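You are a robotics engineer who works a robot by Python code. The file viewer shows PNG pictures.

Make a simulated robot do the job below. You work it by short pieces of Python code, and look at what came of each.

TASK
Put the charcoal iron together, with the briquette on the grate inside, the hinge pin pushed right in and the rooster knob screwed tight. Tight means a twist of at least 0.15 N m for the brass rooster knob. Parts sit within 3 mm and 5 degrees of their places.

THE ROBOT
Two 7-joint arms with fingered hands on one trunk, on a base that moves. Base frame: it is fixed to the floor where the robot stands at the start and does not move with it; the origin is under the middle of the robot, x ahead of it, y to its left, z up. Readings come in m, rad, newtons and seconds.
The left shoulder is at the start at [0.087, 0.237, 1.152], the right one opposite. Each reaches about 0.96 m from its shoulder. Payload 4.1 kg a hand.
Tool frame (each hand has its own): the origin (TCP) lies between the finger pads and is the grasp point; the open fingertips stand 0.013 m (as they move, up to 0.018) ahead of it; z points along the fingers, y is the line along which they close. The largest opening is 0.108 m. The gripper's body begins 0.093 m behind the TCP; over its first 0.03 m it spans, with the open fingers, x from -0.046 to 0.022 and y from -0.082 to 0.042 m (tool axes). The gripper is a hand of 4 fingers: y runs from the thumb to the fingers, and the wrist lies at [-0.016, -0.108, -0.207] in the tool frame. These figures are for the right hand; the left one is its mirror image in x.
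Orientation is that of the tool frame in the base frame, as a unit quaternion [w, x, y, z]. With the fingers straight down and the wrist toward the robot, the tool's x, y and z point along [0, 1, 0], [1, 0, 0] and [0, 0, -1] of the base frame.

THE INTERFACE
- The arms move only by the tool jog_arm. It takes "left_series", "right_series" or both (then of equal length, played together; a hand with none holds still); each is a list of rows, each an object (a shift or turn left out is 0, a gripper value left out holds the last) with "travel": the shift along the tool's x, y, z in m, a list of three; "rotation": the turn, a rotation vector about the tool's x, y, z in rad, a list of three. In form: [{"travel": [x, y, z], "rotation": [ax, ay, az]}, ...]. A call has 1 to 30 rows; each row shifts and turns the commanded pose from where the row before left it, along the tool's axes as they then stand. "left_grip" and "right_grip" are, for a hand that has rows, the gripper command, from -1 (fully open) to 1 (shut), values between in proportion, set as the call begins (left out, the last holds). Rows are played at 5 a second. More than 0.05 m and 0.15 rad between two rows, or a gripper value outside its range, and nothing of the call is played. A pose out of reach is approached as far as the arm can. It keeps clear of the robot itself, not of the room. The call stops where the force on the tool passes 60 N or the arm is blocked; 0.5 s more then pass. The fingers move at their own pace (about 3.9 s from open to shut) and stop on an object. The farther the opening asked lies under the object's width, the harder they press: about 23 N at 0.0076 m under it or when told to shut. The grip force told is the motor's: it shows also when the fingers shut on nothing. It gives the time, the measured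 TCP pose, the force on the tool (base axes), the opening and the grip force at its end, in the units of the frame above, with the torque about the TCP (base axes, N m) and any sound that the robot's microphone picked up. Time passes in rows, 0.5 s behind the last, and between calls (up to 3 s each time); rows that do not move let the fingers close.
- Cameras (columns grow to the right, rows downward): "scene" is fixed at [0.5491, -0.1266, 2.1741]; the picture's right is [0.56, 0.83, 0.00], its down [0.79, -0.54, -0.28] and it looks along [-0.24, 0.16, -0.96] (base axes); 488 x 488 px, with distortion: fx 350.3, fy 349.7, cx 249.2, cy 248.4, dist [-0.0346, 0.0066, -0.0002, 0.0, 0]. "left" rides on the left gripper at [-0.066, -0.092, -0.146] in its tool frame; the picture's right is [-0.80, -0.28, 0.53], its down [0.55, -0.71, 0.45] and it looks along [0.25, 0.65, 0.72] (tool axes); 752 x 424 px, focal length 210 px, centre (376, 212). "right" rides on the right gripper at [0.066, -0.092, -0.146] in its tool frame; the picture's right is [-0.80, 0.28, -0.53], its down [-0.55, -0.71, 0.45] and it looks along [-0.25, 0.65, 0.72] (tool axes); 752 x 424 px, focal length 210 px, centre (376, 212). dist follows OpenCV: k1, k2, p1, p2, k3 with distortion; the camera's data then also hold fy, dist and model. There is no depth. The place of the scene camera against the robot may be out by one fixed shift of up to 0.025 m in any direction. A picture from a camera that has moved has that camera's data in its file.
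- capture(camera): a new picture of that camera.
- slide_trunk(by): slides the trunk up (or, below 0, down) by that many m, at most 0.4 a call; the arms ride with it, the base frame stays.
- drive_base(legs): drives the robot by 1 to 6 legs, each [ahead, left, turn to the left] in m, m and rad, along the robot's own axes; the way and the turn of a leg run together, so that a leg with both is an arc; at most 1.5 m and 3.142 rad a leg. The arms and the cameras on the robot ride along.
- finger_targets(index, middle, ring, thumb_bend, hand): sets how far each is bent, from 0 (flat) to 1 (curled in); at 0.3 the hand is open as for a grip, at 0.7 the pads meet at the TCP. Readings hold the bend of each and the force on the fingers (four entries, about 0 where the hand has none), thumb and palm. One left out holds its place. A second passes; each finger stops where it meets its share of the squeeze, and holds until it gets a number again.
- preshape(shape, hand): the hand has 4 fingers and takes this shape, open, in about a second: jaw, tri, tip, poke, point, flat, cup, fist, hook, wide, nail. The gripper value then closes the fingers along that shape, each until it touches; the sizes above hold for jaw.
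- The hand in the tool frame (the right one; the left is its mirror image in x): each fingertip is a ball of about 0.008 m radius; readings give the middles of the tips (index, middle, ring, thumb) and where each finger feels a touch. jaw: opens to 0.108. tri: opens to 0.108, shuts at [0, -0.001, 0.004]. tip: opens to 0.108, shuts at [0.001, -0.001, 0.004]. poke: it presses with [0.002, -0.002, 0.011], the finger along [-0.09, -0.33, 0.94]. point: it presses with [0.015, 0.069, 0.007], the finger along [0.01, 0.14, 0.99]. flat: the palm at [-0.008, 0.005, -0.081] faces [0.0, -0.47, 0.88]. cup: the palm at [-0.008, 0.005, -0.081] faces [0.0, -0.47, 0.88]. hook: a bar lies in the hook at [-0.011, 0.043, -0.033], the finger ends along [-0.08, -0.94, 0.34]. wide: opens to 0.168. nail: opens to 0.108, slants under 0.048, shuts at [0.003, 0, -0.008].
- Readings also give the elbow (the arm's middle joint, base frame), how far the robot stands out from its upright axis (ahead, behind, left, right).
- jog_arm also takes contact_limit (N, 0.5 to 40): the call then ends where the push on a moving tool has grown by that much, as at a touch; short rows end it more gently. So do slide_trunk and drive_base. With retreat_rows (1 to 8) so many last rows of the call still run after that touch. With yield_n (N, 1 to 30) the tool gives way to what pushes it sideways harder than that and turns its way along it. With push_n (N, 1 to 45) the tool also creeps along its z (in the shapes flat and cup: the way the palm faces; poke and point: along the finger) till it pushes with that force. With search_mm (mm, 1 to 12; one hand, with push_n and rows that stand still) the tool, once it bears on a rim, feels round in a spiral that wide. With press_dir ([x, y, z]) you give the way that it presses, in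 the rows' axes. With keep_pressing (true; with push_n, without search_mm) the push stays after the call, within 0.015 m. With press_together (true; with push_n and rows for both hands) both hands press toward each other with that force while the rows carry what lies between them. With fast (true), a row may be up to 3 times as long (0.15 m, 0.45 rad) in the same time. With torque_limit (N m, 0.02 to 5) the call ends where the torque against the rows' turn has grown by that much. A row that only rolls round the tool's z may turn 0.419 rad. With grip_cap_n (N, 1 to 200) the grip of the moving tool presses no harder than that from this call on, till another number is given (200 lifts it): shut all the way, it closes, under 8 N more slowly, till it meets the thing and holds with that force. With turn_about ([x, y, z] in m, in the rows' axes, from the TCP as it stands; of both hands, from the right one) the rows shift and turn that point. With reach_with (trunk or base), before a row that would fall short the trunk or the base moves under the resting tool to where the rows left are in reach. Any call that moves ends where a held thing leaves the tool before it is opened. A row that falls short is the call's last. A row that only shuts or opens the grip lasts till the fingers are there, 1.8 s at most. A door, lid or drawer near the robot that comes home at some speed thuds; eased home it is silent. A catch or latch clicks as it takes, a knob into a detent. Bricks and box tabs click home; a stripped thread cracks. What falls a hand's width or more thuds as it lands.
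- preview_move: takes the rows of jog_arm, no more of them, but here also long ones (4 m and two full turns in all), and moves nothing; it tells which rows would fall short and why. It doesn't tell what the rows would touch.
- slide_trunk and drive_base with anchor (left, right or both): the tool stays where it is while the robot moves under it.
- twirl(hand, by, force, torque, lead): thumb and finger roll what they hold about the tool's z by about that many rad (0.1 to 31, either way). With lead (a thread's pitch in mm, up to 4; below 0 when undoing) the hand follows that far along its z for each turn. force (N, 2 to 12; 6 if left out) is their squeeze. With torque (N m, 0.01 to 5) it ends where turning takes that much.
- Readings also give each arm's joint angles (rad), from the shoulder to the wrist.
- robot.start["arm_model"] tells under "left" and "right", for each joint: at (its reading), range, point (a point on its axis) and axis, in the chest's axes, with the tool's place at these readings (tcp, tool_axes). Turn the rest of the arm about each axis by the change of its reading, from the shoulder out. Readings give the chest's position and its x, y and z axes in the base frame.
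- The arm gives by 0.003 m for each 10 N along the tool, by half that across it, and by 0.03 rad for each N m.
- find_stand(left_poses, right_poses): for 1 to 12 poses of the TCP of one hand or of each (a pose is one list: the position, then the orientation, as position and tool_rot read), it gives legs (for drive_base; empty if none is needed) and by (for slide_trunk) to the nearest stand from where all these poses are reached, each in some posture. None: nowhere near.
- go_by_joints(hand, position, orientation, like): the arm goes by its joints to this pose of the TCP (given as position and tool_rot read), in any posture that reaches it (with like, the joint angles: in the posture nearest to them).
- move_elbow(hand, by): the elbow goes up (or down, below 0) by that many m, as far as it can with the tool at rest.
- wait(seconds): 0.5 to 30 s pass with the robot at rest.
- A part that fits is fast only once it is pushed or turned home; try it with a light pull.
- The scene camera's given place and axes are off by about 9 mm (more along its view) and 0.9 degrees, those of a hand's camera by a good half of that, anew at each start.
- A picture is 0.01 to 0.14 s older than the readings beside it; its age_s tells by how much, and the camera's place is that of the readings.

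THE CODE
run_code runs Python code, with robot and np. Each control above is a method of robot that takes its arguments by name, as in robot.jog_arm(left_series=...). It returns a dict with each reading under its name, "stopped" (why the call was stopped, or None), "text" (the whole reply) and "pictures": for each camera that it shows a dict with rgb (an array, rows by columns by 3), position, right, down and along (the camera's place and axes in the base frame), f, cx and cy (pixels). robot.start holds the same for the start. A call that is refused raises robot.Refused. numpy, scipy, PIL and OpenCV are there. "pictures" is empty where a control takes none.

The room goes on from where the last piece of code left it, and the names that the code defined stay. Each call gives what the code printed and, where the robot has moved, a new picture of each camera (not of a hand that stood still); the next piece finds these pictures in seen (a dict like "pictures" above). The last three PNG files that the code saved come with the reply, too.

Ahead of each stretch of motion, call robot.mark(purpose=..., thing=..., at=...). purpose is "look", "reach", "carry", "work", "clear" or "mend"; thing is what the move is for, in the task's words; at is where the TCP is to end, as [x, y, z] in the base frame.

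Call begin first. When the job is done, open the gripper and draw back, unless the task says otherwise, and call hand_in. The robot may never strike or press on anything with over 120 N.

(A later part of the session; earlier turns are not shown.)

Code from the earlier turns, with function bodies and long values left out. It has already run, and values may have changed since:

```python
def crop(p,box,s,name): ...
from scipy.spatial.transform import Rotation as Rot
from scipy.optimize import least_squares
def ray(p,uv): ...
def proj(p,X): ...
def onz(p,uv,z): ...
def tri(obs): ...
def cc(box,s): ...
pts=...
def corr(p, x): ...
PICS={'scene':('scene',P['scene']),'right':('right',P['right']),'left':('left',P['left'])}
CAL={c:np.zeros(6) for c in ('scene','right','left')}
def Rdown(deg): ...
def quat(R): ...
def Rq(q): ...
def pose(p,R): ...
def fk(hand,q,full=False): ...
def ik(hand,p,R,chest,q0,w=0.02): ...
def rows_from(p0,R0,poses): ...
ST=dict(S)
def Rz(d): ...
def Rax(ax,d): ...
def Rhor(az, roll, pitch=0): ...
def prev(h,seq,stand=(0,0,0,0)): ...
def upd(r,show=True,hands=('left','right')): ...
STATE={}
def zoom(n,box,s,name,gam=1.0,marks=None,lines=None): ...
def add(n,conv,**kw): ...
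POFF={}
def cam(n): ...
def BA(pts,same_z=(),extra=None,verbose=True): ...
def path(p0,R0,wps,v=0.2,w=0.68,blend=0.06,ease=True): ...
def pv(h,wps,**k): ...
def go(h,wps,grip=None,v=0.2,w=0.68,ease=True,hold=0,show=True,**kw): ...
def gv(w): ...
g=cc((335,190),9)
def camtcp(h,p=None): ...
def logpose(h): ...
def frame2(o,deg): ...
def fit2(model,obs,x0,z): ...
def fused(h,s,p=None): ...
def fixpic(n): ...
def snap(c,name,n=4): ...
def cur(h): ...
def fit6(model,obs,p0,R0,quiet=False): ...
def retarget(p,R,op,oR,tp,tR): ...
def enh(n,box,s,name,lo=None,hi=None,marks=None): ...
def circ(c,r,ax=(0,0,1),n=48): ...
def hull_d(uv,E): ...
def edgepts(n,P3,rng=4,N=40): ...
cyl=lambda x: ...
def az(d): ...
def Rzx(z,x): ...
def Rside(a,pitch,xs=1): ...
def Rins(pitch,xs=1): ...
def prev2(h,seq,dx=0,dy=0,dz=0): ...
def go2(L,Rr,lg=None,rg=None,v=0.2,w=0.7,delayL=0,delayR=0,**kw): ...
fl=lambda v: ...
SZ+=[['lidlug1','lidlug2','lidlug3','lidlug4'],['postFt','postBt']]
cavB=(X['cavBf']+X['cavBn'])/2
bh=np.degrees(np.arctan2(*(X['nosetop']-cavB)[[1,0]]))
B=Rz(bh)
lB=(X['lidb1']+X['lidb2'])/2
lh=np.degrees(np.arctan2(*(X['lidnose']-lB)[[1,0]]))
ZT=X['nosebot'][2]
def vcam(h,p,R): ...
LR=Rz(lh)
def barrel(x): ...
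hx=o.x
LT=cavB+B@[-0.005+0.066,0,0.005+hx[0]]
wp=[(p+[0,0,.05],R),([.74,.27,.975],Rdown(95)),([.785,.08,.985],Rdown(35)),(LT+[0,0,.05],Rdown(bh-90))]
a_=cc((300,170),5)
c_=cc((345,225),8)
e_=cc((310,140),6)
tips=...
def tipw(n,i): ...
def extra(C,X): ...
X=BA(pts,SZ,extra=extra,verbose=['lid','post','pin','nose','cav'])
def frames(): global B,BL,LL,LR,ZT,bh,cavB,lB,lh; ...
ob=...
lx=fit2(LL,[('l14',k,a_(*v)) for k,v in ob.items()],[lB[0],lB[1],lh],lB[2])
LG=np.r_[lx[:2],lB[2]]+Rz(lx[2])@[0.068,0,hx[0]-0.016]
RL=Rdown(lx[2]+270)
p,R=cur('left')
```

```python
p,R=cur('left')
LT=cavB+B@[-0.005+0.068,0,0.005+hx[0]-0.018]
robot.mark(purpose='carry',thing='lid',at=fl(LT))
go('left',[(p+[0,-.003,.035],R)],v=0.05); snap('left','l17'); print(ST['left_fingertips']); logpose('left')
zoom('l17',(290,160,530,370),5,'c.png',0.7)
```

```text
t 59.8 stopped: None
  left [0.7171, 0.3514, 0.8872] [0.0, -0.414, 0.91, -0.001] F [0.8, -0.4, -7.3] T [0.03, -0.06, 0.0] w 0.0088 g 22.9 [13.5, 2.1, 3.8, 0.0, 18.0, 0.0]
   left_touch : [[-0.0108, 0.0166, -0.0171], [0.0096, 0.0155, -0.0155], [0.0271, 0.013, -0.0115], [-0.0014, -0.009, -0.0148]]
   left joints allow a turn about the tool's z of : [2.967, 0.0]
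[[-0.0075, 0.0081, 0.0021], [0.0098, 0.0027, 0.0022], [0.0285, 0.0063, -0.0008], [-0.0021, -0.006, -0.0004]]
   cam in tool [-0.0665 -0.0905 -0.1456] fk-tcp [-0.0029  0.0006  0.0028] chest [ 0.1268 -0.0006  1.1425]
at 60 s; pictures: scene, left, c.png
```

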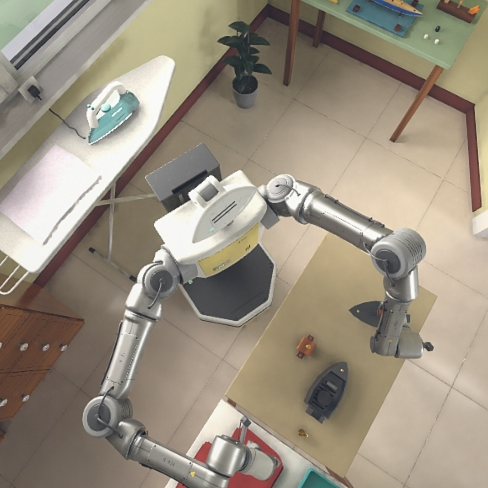

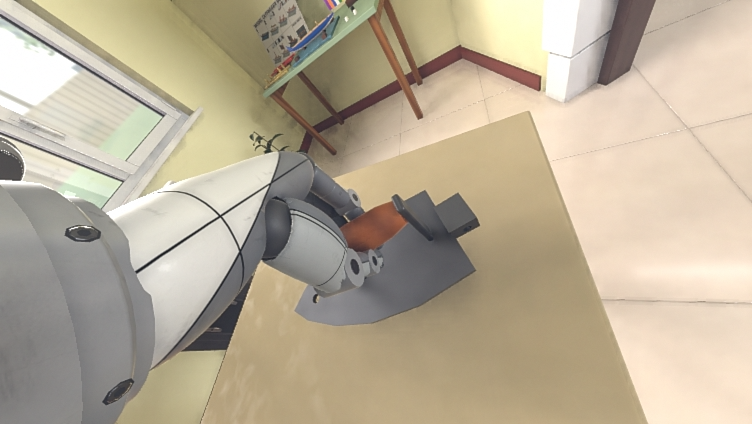

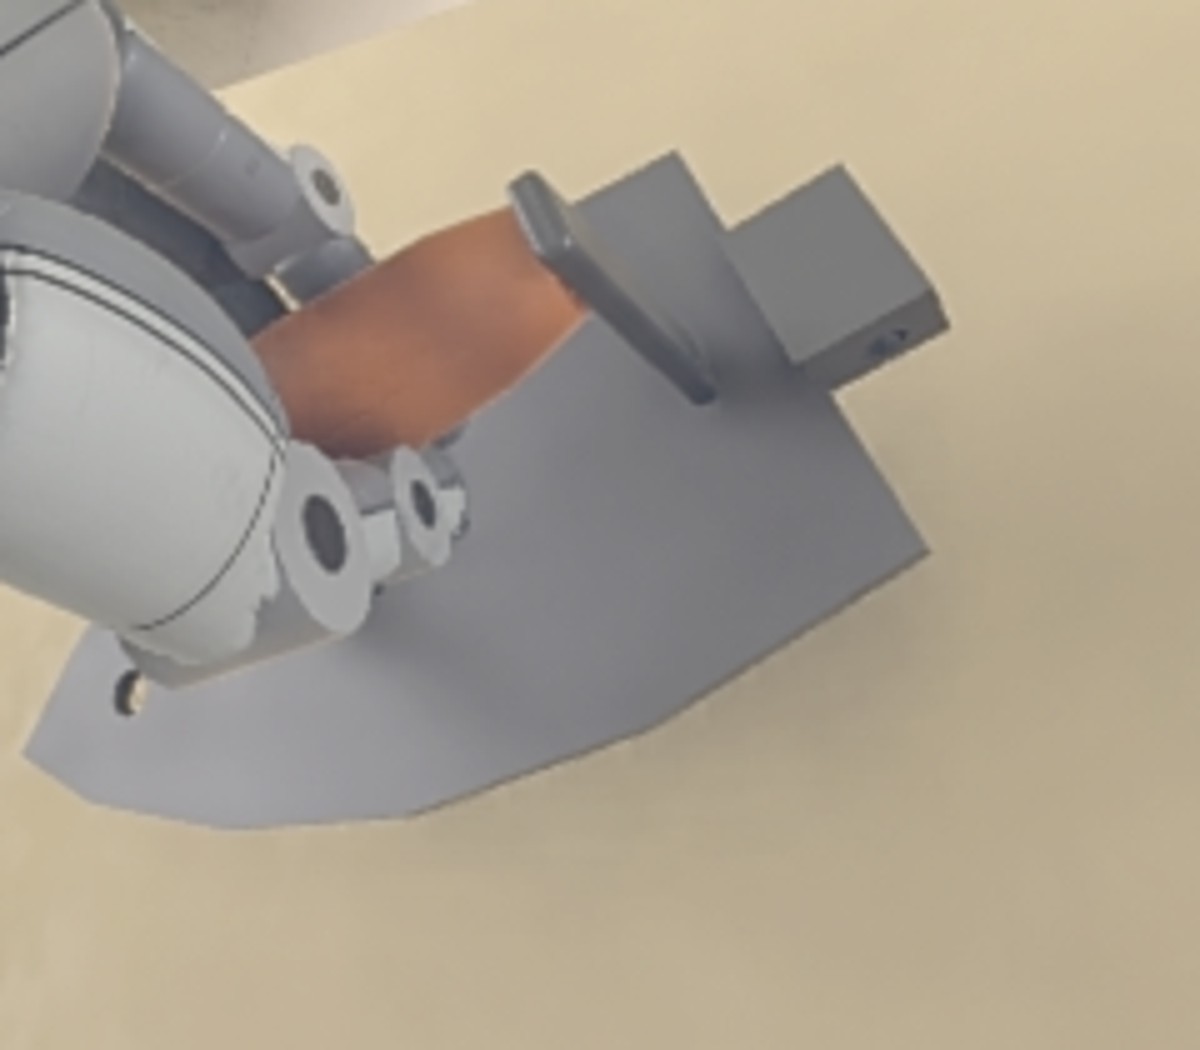

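```python
a_=cc((290,160),5)
ob=dict(lidb2=(677,149),lidb1=(926,544),lidlug1=(933,287),lidlug2=(840,163),lidlug3=(722,233),lidlug4=(793,362),postBt=(535,210),lidnose=(22,753),lidhole=(130,693))
lp,lR=fit6(LL,[('l17',k,a_(*v)) for k,v in ob.items()],np.r_[lx[:2],lB[2]+.035],Rz(lx[2]))
p,R=PICS['l17'][1]['tcp'],PICS['l17'][1]['R']; print(R.T@(lp-p))
seat=cavB+B@[-0.005,0,0.0048]
p1,R1=retarget(p,R,lp,lR,seat+[0,0,.024],B); print(p1,R1)
wp=[([.722,.325,.935],Rdown(130)),([.755,.2,.965],Rdown(75)),(p1+[-.012,.035,.032],R1),(p1,R1)]
if pv('left',wp+[(p1-[0,0,.025],R1)]):
    robot.mark(purpose='carry',thing='lid',at=fl(p1-[0,0,.024]))
    go('left',wp,v=0.14,w=0.6); snap('left','l18'); snap('right','r13'); logpose('left'); print(ST['left_joint angles'])
    mk=[seat+[0,0,.024]+B@v for v in LL.values()]+[cavB+B@v for v in BL.values()]
    zoom('l18',(280,160,520,370),6,'a.png',0.7,marks=mk)
    zoom('r13',(55,0,295,200),6,'b.png',0.7,marks=mk)
```

```text
fit [0.7589 0.4058 0.8563] rot in model axes deg [-2.0325  0.2684 -2.2988] [ 0.3  0.3 -0.   0.2  0.4 -0.4 -0.2 -0.  -1.   0.1  0.3 -0.1  0.2  0.1  0.1  0.  -0.1 -0.2]
[-0.068   0.0035  0.0311]
[0.8031 0.0116 0.9228] [[-0.3924  0.919  -0.0366]
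 [ 0.9198  0.3924 -0.0089]
 [ 0.0062 -0.0372 -0.9993]]
20 rows: every row is in reach
t 65.4 stopped: None
  left [0.803, 0.0131, 0.9236] [-0.012, 0.551, 0.834, -0.013] F [0.0, 0.1, -8.0] T [-0.06, 0.02, 0.01] w 0.0074 g 22.7 [13.2, 1.3, 3.6, 0.1, 17.0, 0.1]
   left_touch : [[-0.0109, 0.0158, -0.0176], [0.0098, 0.0157, -0.016], [0.0255, 0.0132, -0.0135], [-0.0026, -0.0093, -0.015]]
   left joints allow a turn about the tool's z of : [1.396, -1.745]
   cam in tool [-0.0648 -0.0924 -0.1453] fk-tcp [-0.0019 -0.0004  0.0027] chest [ 0.1273 -0.0011  1.1421]
[2.042, 0.496, -2.14, 1.808, 1.314, -1.004, 2.206]
at 65 s; pictures: scene, left, a.png, b.png
```

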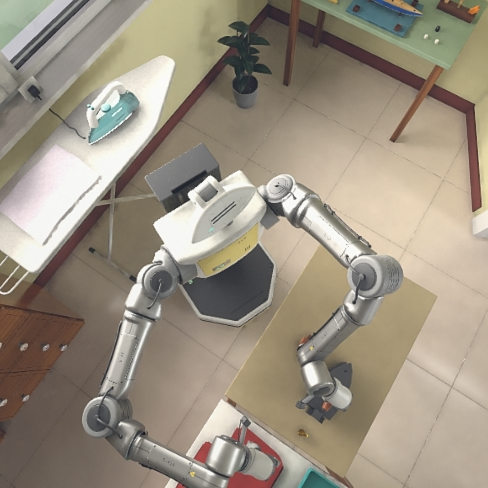

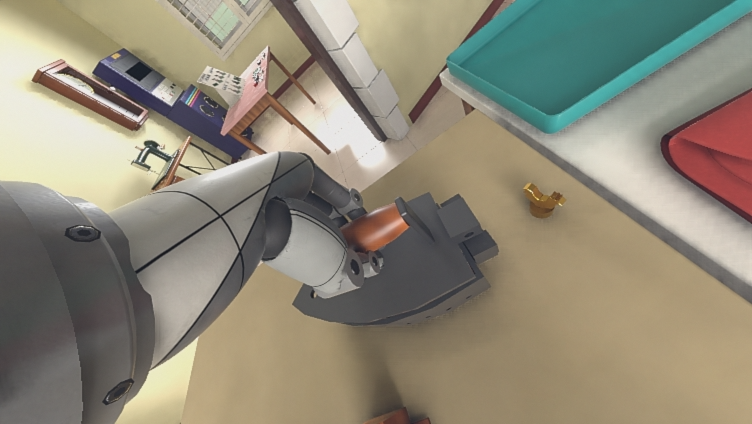

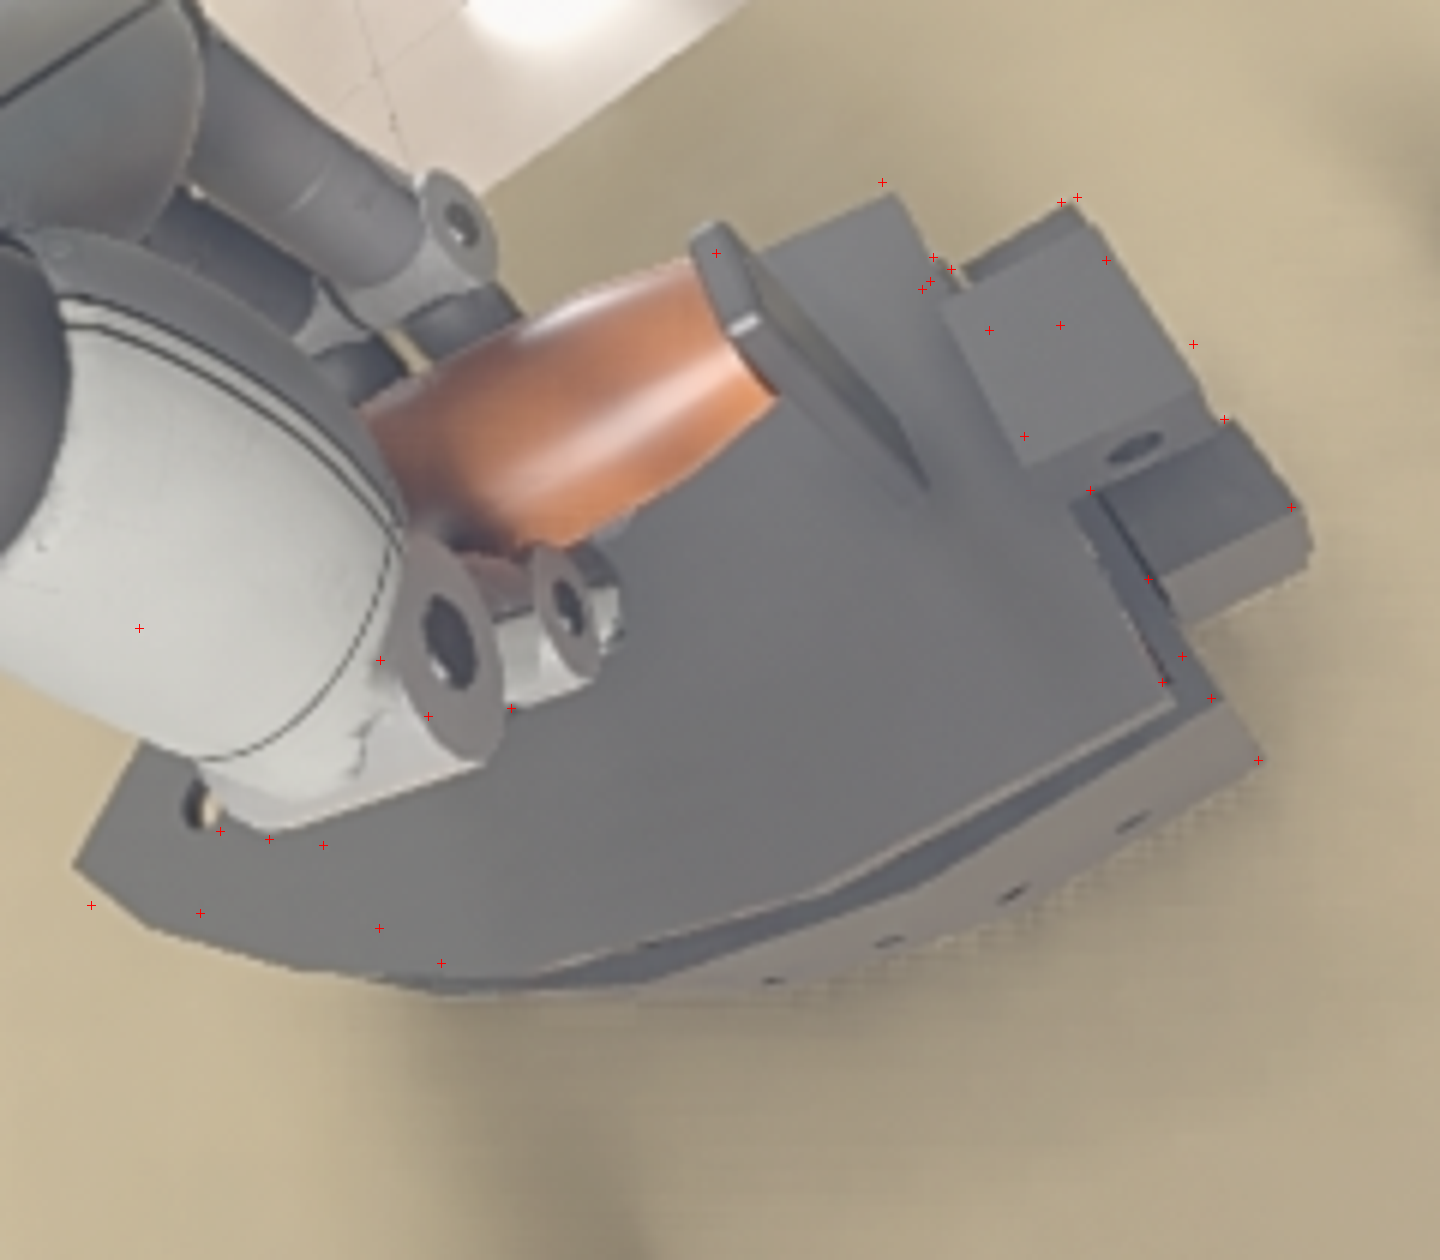

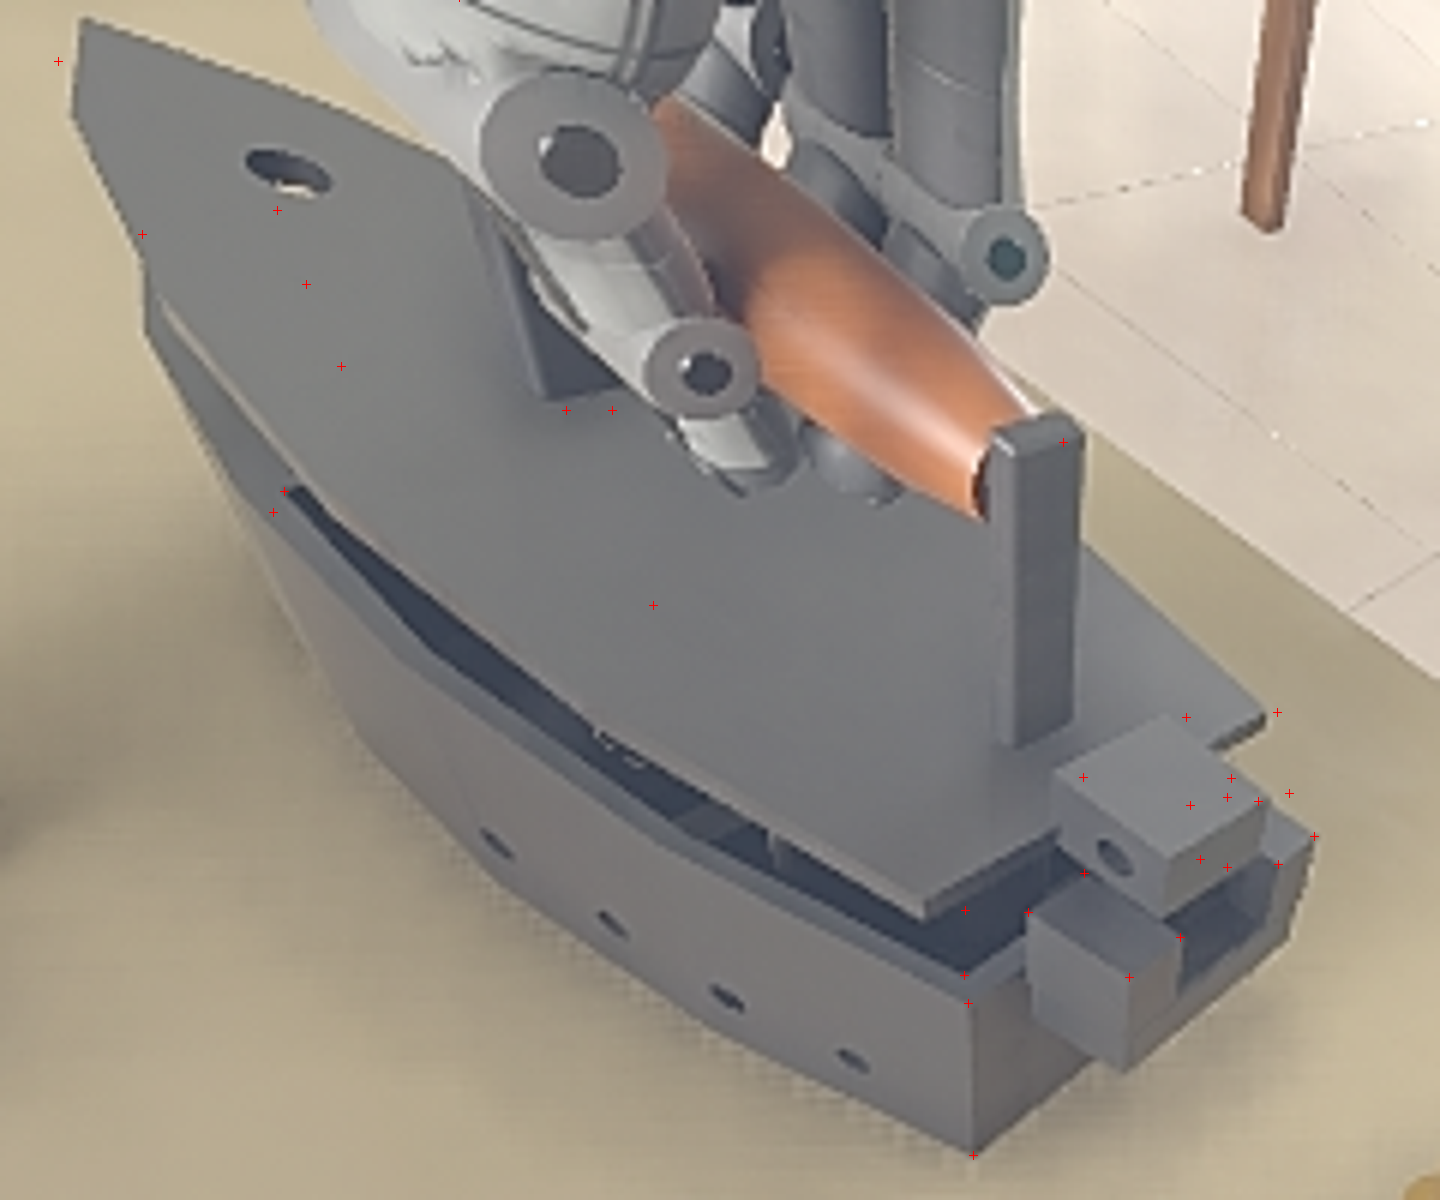

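```python
def reg(n,conv,world,**ob):
    c,p=PICS[n]; W=np.array([world[k] for k in ob]); U=np.array([conv(*v) for v in ob.values()])
    f=lambda x:np.r_[np.ravel(proj(corr(p,CAL[c]+x),W)-U)/0.35,x/np.array([.0008]*3+[.002]*3)]
    o=least_squares(f,np.zeros(6),x_scale=.001); POFF[n]=o.x; print('reg',n,o.x,(o.fun[:-6]*.35).round(1))
a_=cc((280,160),6); b_=cc((55,0),6)
reg('l18',a_,X,lugF_ob=(1070,200),lugN_ib=(1232,416),lugN_ob=(1300,505),lugN_of=(1156,578),lugN_if=(1097,491),backn=(1221,696),backbotn=(1267,758))
reg('r13',b_,X,cavFn=(285,492),cavBn=(964,978),backn=(971,1003),backbotn=(974,1156),lugN_ob=(1130,979),lugN_of=(1030,915),lugN_ib=(1181,939),lugF_ob=(1316,837),lugF_ib=(1279,866))
obL=[('l18',k,a_(*v)) for k,v in dict(lidb2=(893,191),lidb1=(1170,695),lidlug1=(1197,386),lidlug2=(1093,227),lidlug3=(943,303),lidlug4=(1023,468),postBt=(727,272),lidnose=(70,864),lidhole=(203,806)).items()]
obR=[('r13',k,b_(*v)) for k,v in dict(lidb2=(1269,712),lidb1=(923,907),lidlug1=(1168,859),lidlug2=(1268,793),lidlug3=(1166,712),lidlug4=(1056,772),postBt=(1037,432),lidnose=(82,16),lidhole=(288,174)).items()]
for ob in (obL,obR,obL+obR):
    lp,lR=fit6(LL,ob,seat+[0,0,.024],B); print('   ',B.T@(lp-seat),B.T@(lp+lR@LL['lidhole']-X['studtop']))
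p,R=PICS['l18'][1]['tcp'],PICS['l18'][1]['R']
tp=seat+B@[0,0.0003,.0185]
p1,R1=retarget(p,R,lp,lR,tp,B); print(p1-p)
go('left',[(p1,R1)],v=0.04,w=0.25); snap('left','l19'); snap('right','r14'); POFF['r14']=POFF['r13']; PICS['r14']=('right',dict(PICS['r13'][1],rgb=PICS['r14'][1]['rgb']))
mk=[tp+B@v for v in LL.values()]+[cavB+B@v for v in BL.values()]
zoom('l19',(280,160,520,370),6,'a.png',0.7,marks=mk)
zoom('r14',(55,0,295,200),6,'b.png',0.7,marks=mk)
```

```text
reg l18 [-0.0007  0.0002  0.0002 -0.0004 -0.0015  0.0008] [-0.2  0.   0.1  0.1  0.   0.1  0.1 -0.   0.1 -0.4 -0.1  0.1 -0.2  0.1]
reg r13 [-0.0002 -0.0002 -0.      0.      0.0001 -0.0002] [ 0.1  0.1  0.2 -0.2 -0.3  0.3  0.   0.1 -0.  -0.  -0.1 -0.2  0.1 -0.1 -0.1  0.1  0.  -0. ]
fit [ 0.828  -0.0483  0.8903] rot in model axes deg [-0.5692 -1.4185 -3.1326] [ 0.6  0.5 -0.3  0.1  0.5 -0.2 -0.1 -0.1 -0.7 -0.2  0.2 -0.4 -0.   0.4  0.   0.4 -0.2 -0.5]
    [0.0028 0.003  0.0231] [ 0.0025 -0.006   0.0163]
fit [ 0.8274 -0.0488  0.8928] rot in model axes deg [-1.4821 -0.8739 -3.1157] [ 0.  -0.3  0.1 -0.7  0.1  0.2  0.2  0.3  0.4  0.3 -0.4  0.  -0.2  0.1 -0.1  0.3 -0.  -0.3]
    [0.0026 0.0037 0.0257] [ 0.0023 -0.0052  0.0173]
fit [ 0.8274 -0.0487  0.8923] rot in model axes deg [-1.0568 -1.025  -3.1887] [ 0.2 -0.2 -0.1  0.5  0.8 -0.3 -0.2 -0.6 -0.9 -0.5  0.1 -0.3 -1.   0.8 -0.4  0.8 -0.7 -0.2 -0.1  0.2 -0.1 -0.7  0.1  0.4  0.1  0.7  0.4  0.7 -0.4
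  0.2  0.3  0.6  0.2  0.3  0.2 -0.2]
    [0.0027 0.0037 0.0251] [ 0.0024 -0.0054  0.0172]
[ 0.0011 -0.002  -0.0077]
t 66.7 stopped: None
  left [0.8041, 0.0098, 0.918] [-0.012, 0.529, 0.848, -0.025] F [0.1, 0.3, -7.7] T [-0.08, 0.04, -0.06] w 0.0075 g 22.8 [13.6, 1.3, 3.5, 0.1, 17.1, 0.0]
   left_touch : [[-0.01, 0.016, -0.0177], [0.0099, 0.016, -0.0162], [0.0266, 0.0136, -0.0129], [-0.0018, -0.0092, -0.0147]]
   left joints allow a turn about the tool's z of : [2.967, -1.745]
at 67 s; pictures: scene, left, a.png, b.png
```

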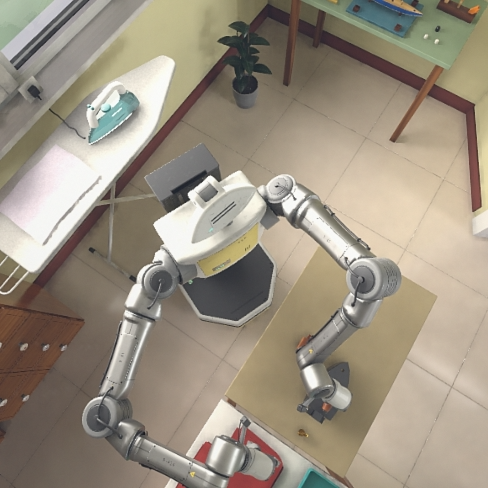

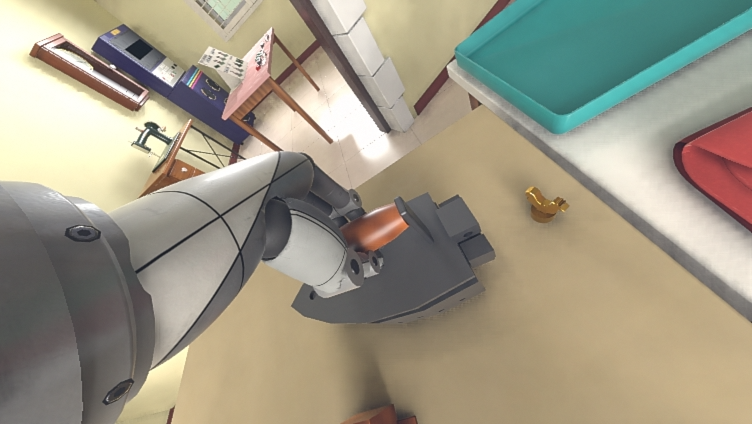

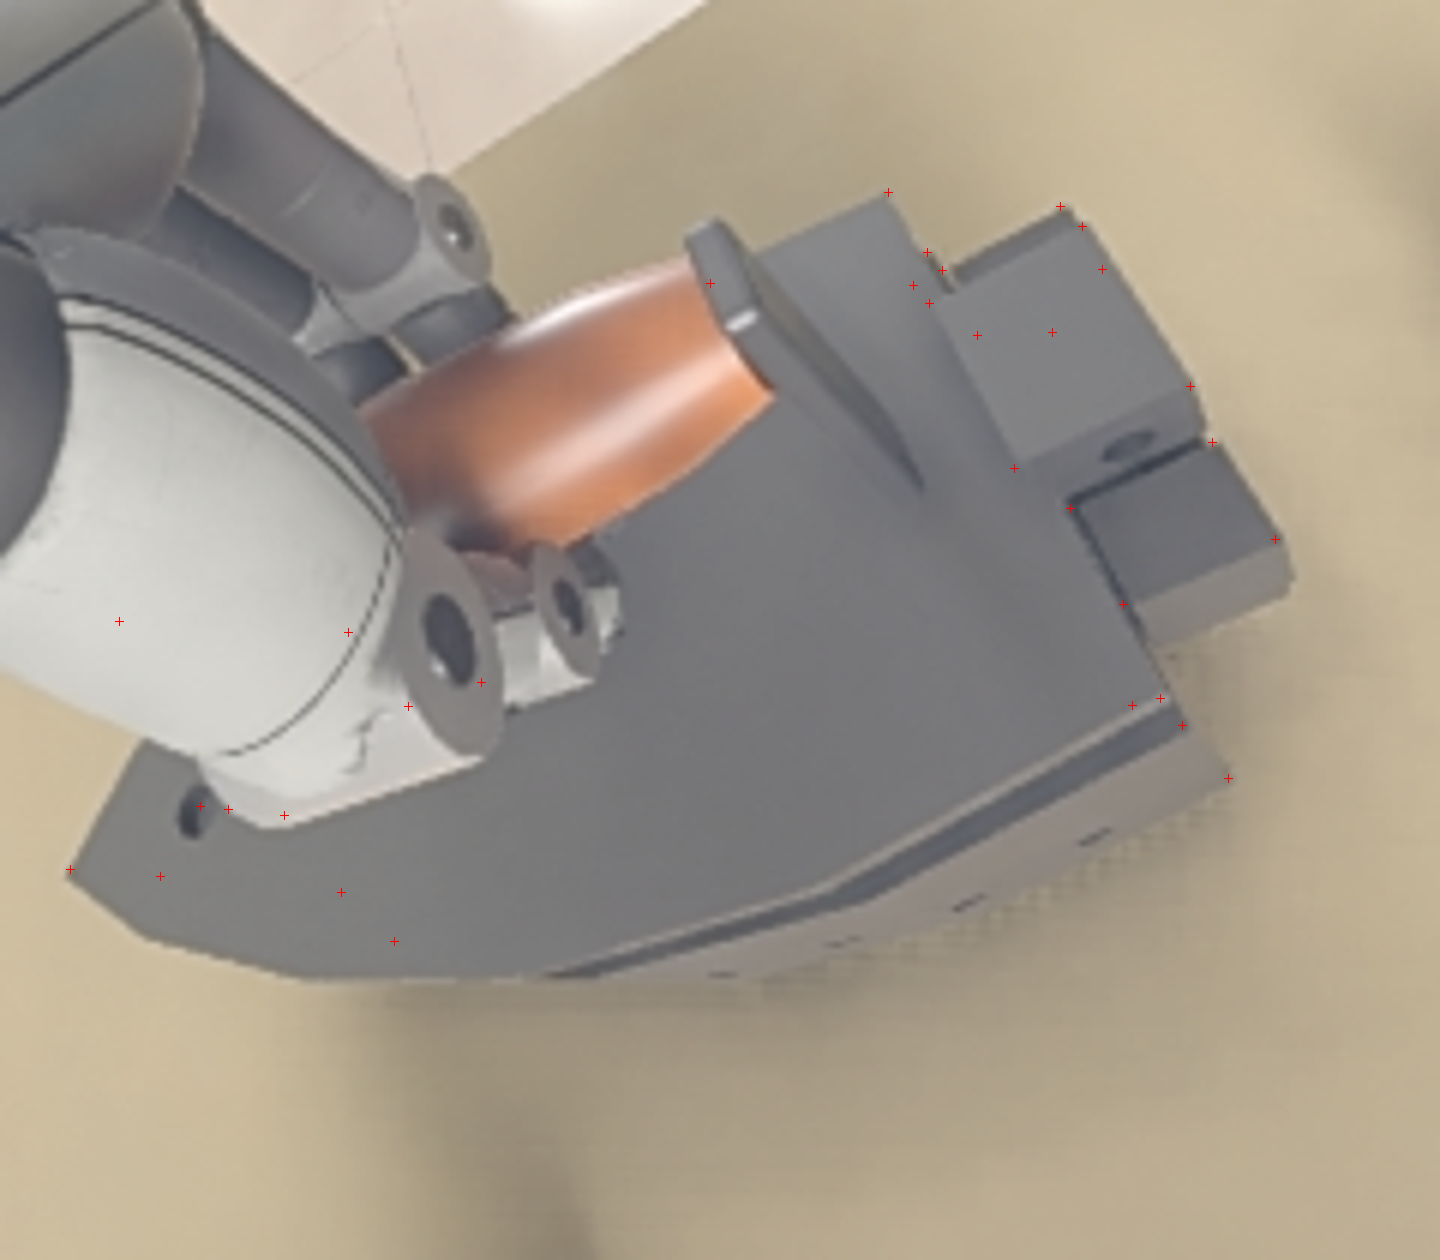

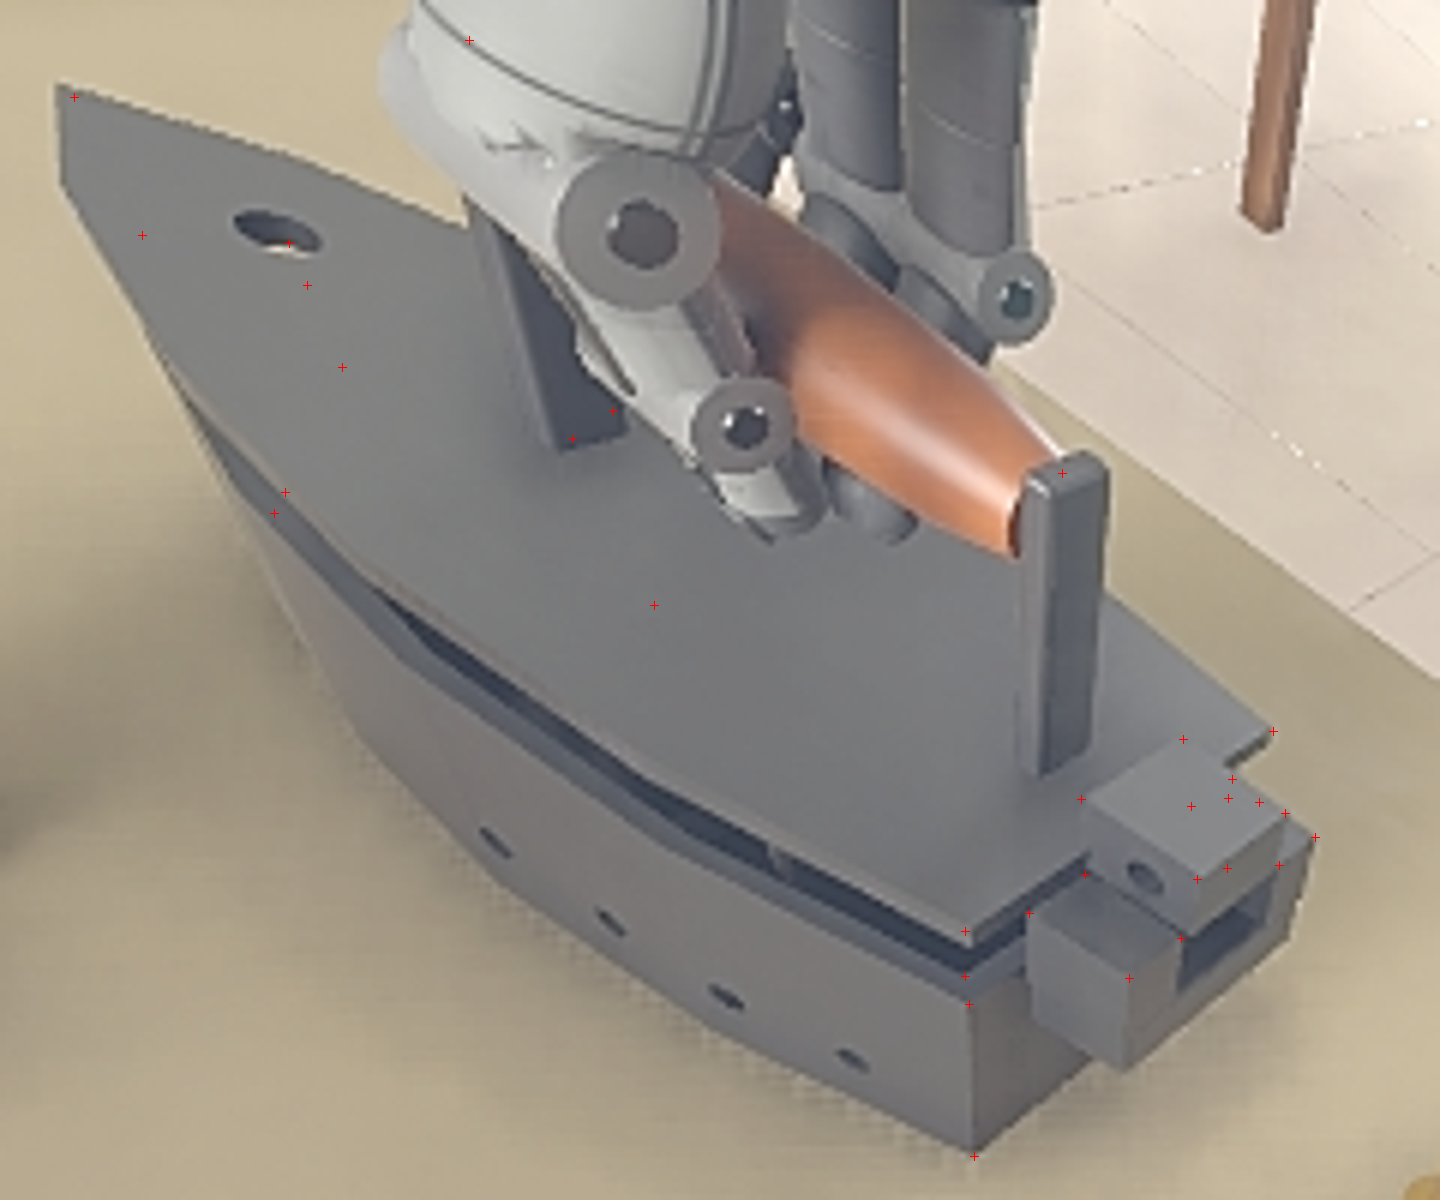

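```python
reg('l19',a_,X,lugF_ob=(1065,204),lugN_ib=(1216,441),lugN_ob=(1281,539),lugN_of=(1127,603),lugN_if=(1075,510),backn=(1189,725),backbotn=(1234,779))
obL=[('l19',k,a_(*v)) for k,v in dict(lidb2=(886,190),lidb1=(1164,696),lidlug1=(1190,385),lidlug2=(1084,227),lidlug3=(934,301),lidlug4=(1016,466),postBt=(722,270),lidnose=(63,877),lidhole=(198,811)).items()]
obR=[('r14',k,b_(*v)) for k,v in dict(lidb2=(1275,732),lidb1=(971,934),lidlug1=(1200,880),lidlug2=(1286,814),lidlug3=(1185,737),lidlug4=(1087,799),postBt=(1068,470),lidnose=(55,82),lidhole=(278,234)).items()]
for ob in (obL,obR,obL+obR):
    lp,lR=fit6(LL,ob,seat+[0,0,.02],B,quiet=True); print('   ',B.T@(lp-seat),B.T@(lp+lR@LL['lidhole']-X['studtop']),np.degrees(Rot.from_matrix(B.T@lR).as_rotvec()))
p,R=PICS['l19'][1]['tcp'],PICS['l19'][1]['R']
p1,R1=retarget(p,R,lp,lR,seat+B@[0,0.0002,.0175],B); print(p1-p)
go('left',[(p1,R1),(p1-[0,0,.022],R1)],v=0.015,w=0.05,contact_limit=7)
snap('left','l20'); snap('right','r15'); POFF['r15']=POFF['r13']; PICS['r15']=('right',dict(PICS['r13'][1],rgb=PICS['r15'][1]['rgb']))
mk=[seat+B@v for v in LL.values()]+[cavB+B@v for v in BL.values()]
zoom('l20',(280,160,520,370),6,'a.png',0.7,marks=mk)
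zoom('r15',(55,0,295,200),6,'b.png',0.7,marks=mk)
```

```text
reg l19 [-0.0003  0.0001  0.0004  0.0001 -0.001   0.0006] [-0.1  0.2  0.2  0.1 -0.  -0.1  0.3  0.2 -0.1 -0.3 -0.3  0.  -0.1 -0.1]
    [ 0.0004 -0.0006  0.0173] [0.0003 0.001  0.0092] [ 0.5148 -0.9805  0.5654]
    [-0.0008  0.0008  0.0197] [-0.0008  0.0021  0.0102] [ 0.2488 -0.4884  0.43  ]
    [ 0.0002 -0.0003  0.0181] [0.0002 0.0013 0.0094] [ 0.3591 -0.7696  0.5469]
[-0.0001  0.0002 -0.0015]
t 69.7 stopped: stopped in row 12 (left hand): the force on the tool changed by as much as was asked; the commanded pose now lies on the row's line, as far along as the tool got
  left [0.804, 0.0102, 0.8959] [-0.006, 0.533, 0.846, -0.026] F [-0.6, 0.8, -7.0] T [-0.02, 0.01, -0.01] w 0.0069 g 22.2 [12.0, 1.0, 2.4, 0.0, 12.6, 0.1]
   left_touch : [[-0.0102, 0.016, -0.0198], [0.009, 0.017, -0.018], [0.0278, 0.0171, -0.0187], [-0.0019, -0.0108, -0.0219]]
   left joints allow a turn about the tool's z of : [2.967, -1.745]
   stopped in row 12 (left hand) : the force on the tool changed by as much as was asked; the commanded pose now lies on the row's line, as far along as the tool got
at 70 s; pictures: scene, left, a.png, b.png
```

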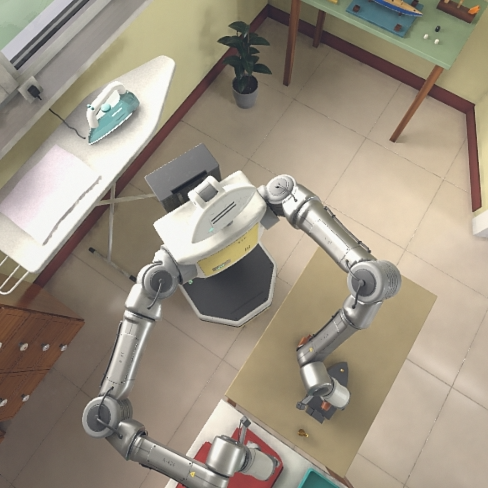

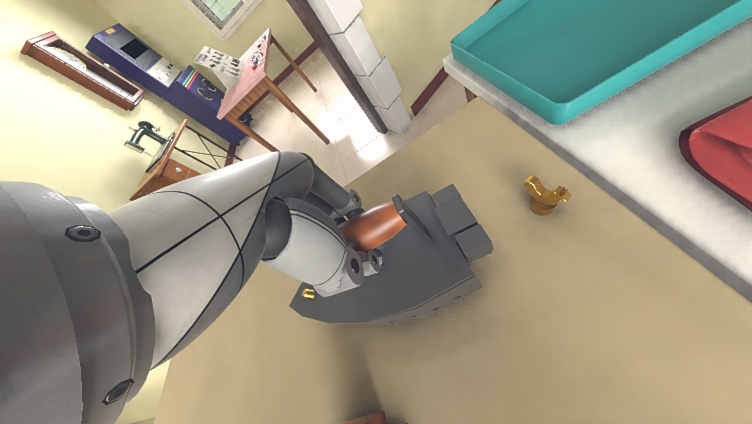

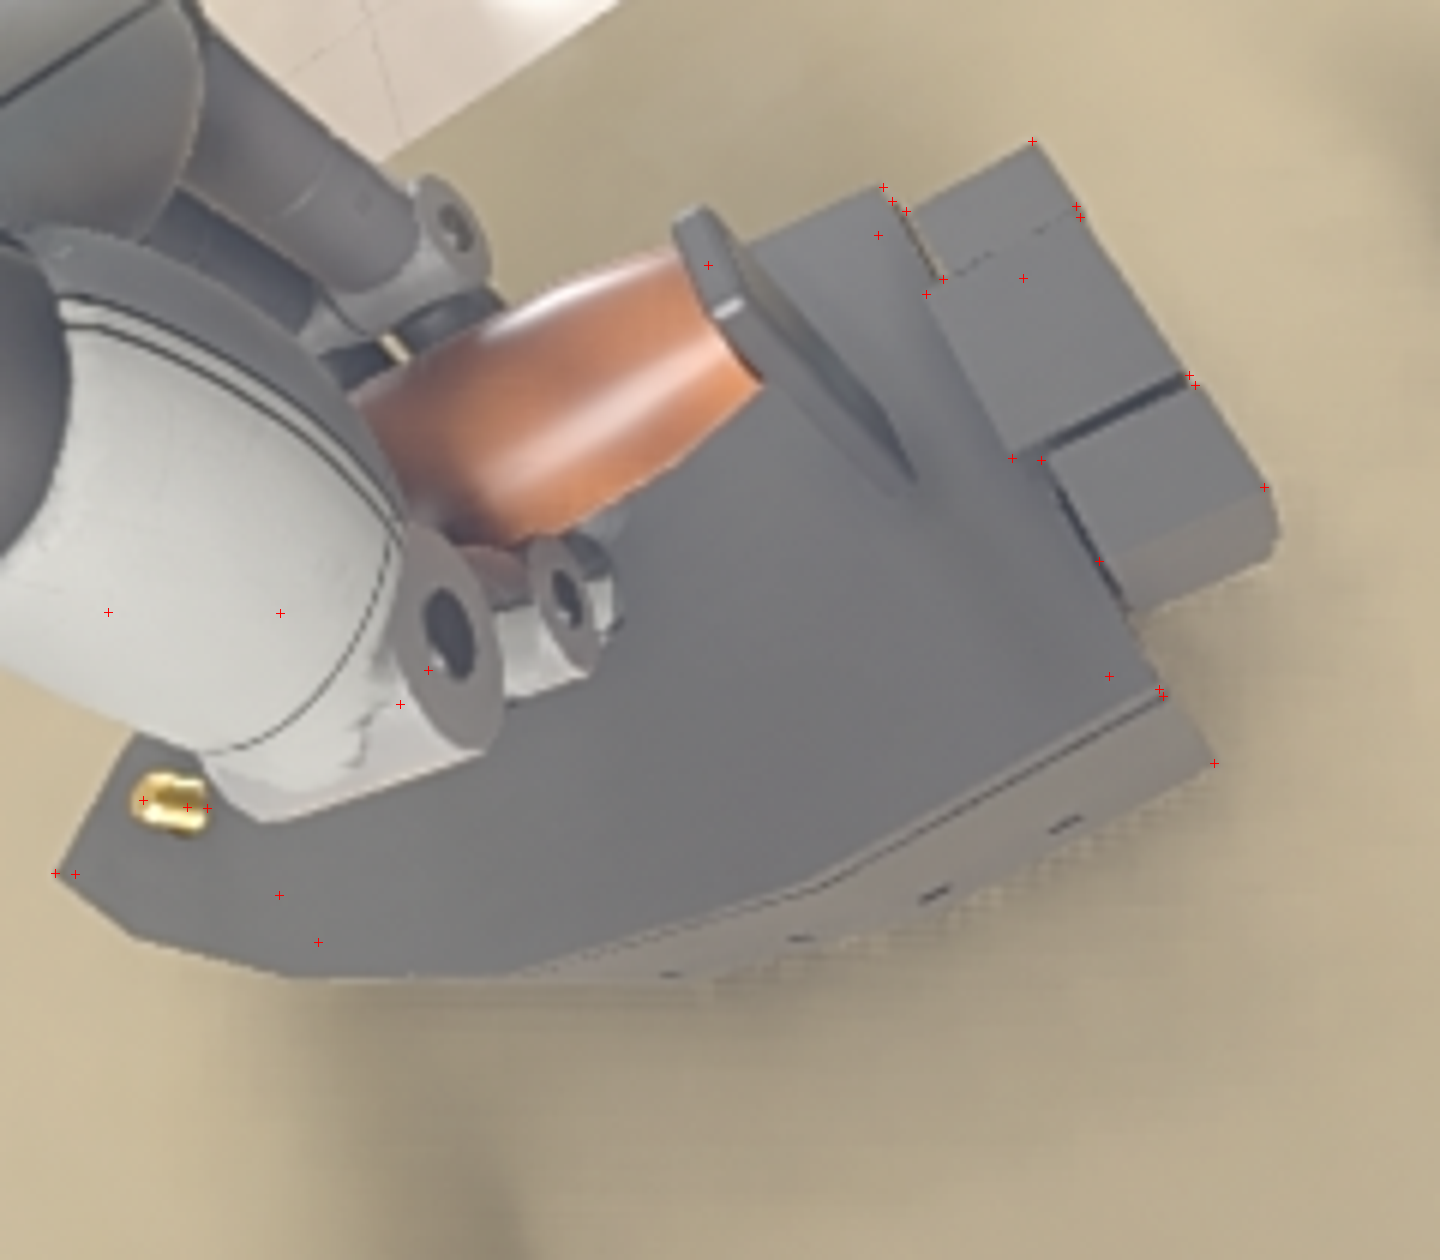

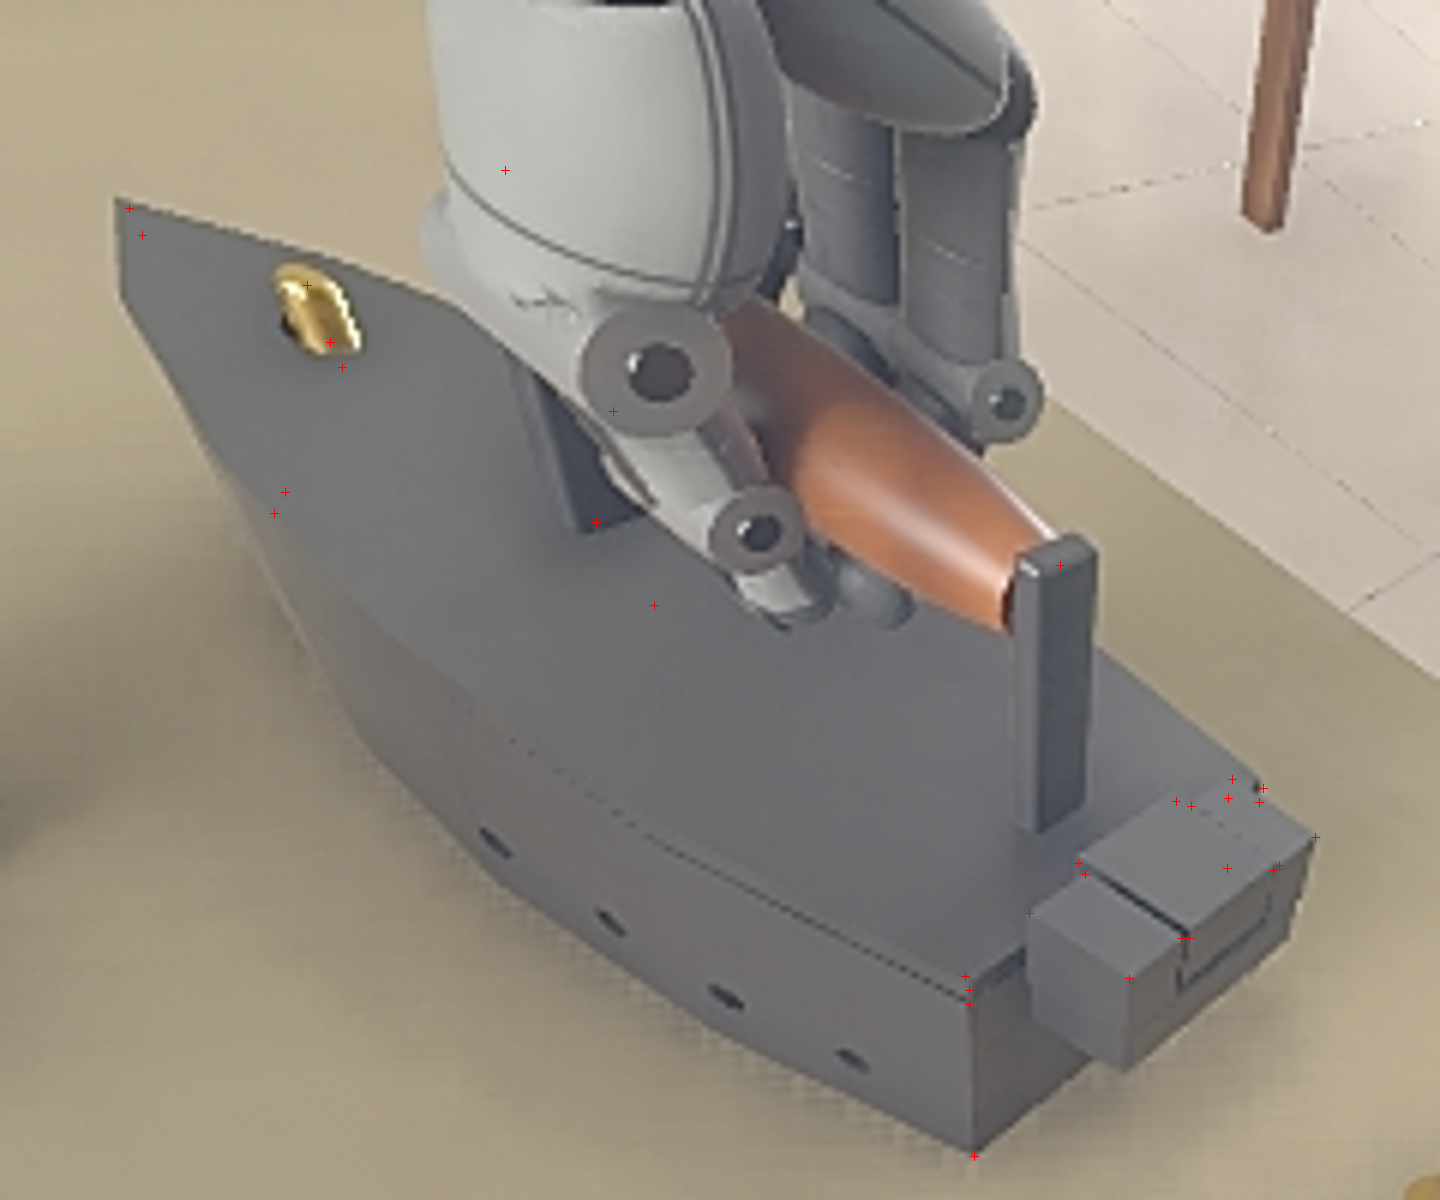

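```python
p,R=cur('left')
robot.mark(purpose='clear',thing='lid',at=fl(p+[0,0,.07]))
upd(robot.jog_arm(left_series=[{}],left_grip=gv(0.05)),hands=('left',)); print(ST['left_fingertips'])
snap('left','l21'); snap('right','r16'); POFF['r16']=POFF['r13']; PICS['r16']=('right',dict(PICS['r13'][1],rgb=PICS['r16'][1]['rgb']))
zoom('l21',(280,160,520,370),6,'a.png',0.7)
zoom('r16',(55,0,295,200),6,'b.png',0.7)
holeO=cavB+B@[-0.0171,-0.0292,0.0083]; pinH=X['pinhead']-[0,0,.007]; print(holeO,pinH)
pre=holeO+az(bh-90)*0.075
for dx,dz in ((0,0),(0,-.1),(0.08,0),(0.08,-.1),(0.16,0)):
  for a in (-69,-45,-24):
    seq=[(p+[0,0,.07],R),([.72,.08,1.0],Rdown(-60)),(pinH+[0,0,.05]-az(a)*.05,Rside(a,18)),(pinH,Rside(a,18)),(pinH+[0,0,.08],Rside(a,18)),(pre+[0,0,.13],Rins(18)),(pre,Rins(18)),(pre-az(bh-90)*.06,Rins(18))]
    print(dx,dz,a,'L',prev2('left',seq,dx,0,dz)[:150])
```

```text
t 71.5 stopped: None
  left [0.8047, 0.0103, 0.8972] [-0.006, 0.532, 0.846, -0.027] F [-0.5, 0.2, 0.0] T [0.0, 0.03, 0.03] w 0.0487 g 0.0 [0.0, 0.0, 0.1, 0.1, 0.0, 0.0]
   left_mean force : [0.39, -0.05, -1.99]
   right_mean force : [-0.14, 0.07, 0.09]
   left joints allow a turn about the tool's z of : [2.967, -1.745]
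[[-0.009, 0.0328, 0.0057], [0.0104, 0.033, 0.0041], [0.0264, 0.0318, 0.0001], [0.003, -0.0327, 0.003]]
[ 0.8634 -0.0507  0.8707] [0.6409 0.0545 0.8704]
0 0 -69 L left hand would fall short: row 6, 7, 8 (row 6: joint 3 at its end (1 is at the shoulder); short by 0.029 m and 0.192 rad; another posture of the arm 
0 0 -45 L left hand would fall short: row 6, 7, 8 (row 6: joint 3 at its end (1 is at the shoulder); short by 0.027 m and 0.157 rad; another posture of the arm 
0 0 -24 L left hand would fall short: row 6, 7, 8 (row 6: joint 3 at its end (1 is at the shoulder); short by 0.026 m and 0.14 rad; another posture of the arm r
0 -0.1 -69 L left hand would fall short: row 6, 7, 8 (row 6: the arm is stretched; short by 0.032 m and 0.227 rad; another posture of the arm reaches the last pose
0 -0.1 -45 L left hand would fall short: row 6, 7, 8 (row 6: joint 3 at its end (1 is at the shoulder); short by 0.033 m and 0.192 rad; another posture of the arm 
0 -0.1 -24 L left hand would fall short: row 6, 7, 8 (row 6: joint 3 at its end (1 is at the shoulder); short by 0.031 m and 0.175 rad; another posture of the arm 
0.08 0 -69 L every row is in reach
0.08 0 -45 L every row is in reach
0.08 0 -24 L left hand would fall short: row 3 (row 3: joint 3, 4 at its end (1 is at the shoulder); short by 0.062 m and 0.628 rad; another posture of the arm rea
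0.08 -0.1 -69 L every row is in reach
0.08 -0.1 -45 L every row is in reach
0.08 -0.1 -24 L left hand would fall short: row 3, 4, 5 (row 3: joint 3, 4 at its end (1 is at the shoulder); short by 0.078 m and 0.803 rad; another posture of the a
0.16 0 -69 L every row is in reach
0.16 0 -45 L left hand would fall short: row 3, 6, 7, 8 (row 3: joint 3, 4 at its end (1 is at the shoulder); short by 0.122 m and 1.501 rad; another posture of th
0.16 0 -24 L left hand would fall short: row 3, 4, 5, 6 (row 3: joint 3, 4 at its end (1 is at the shoulder); short by 0.139 m and 1.449 rad; another posture of th
at 72 s; pictures: scene, left, a.png, b.png
```

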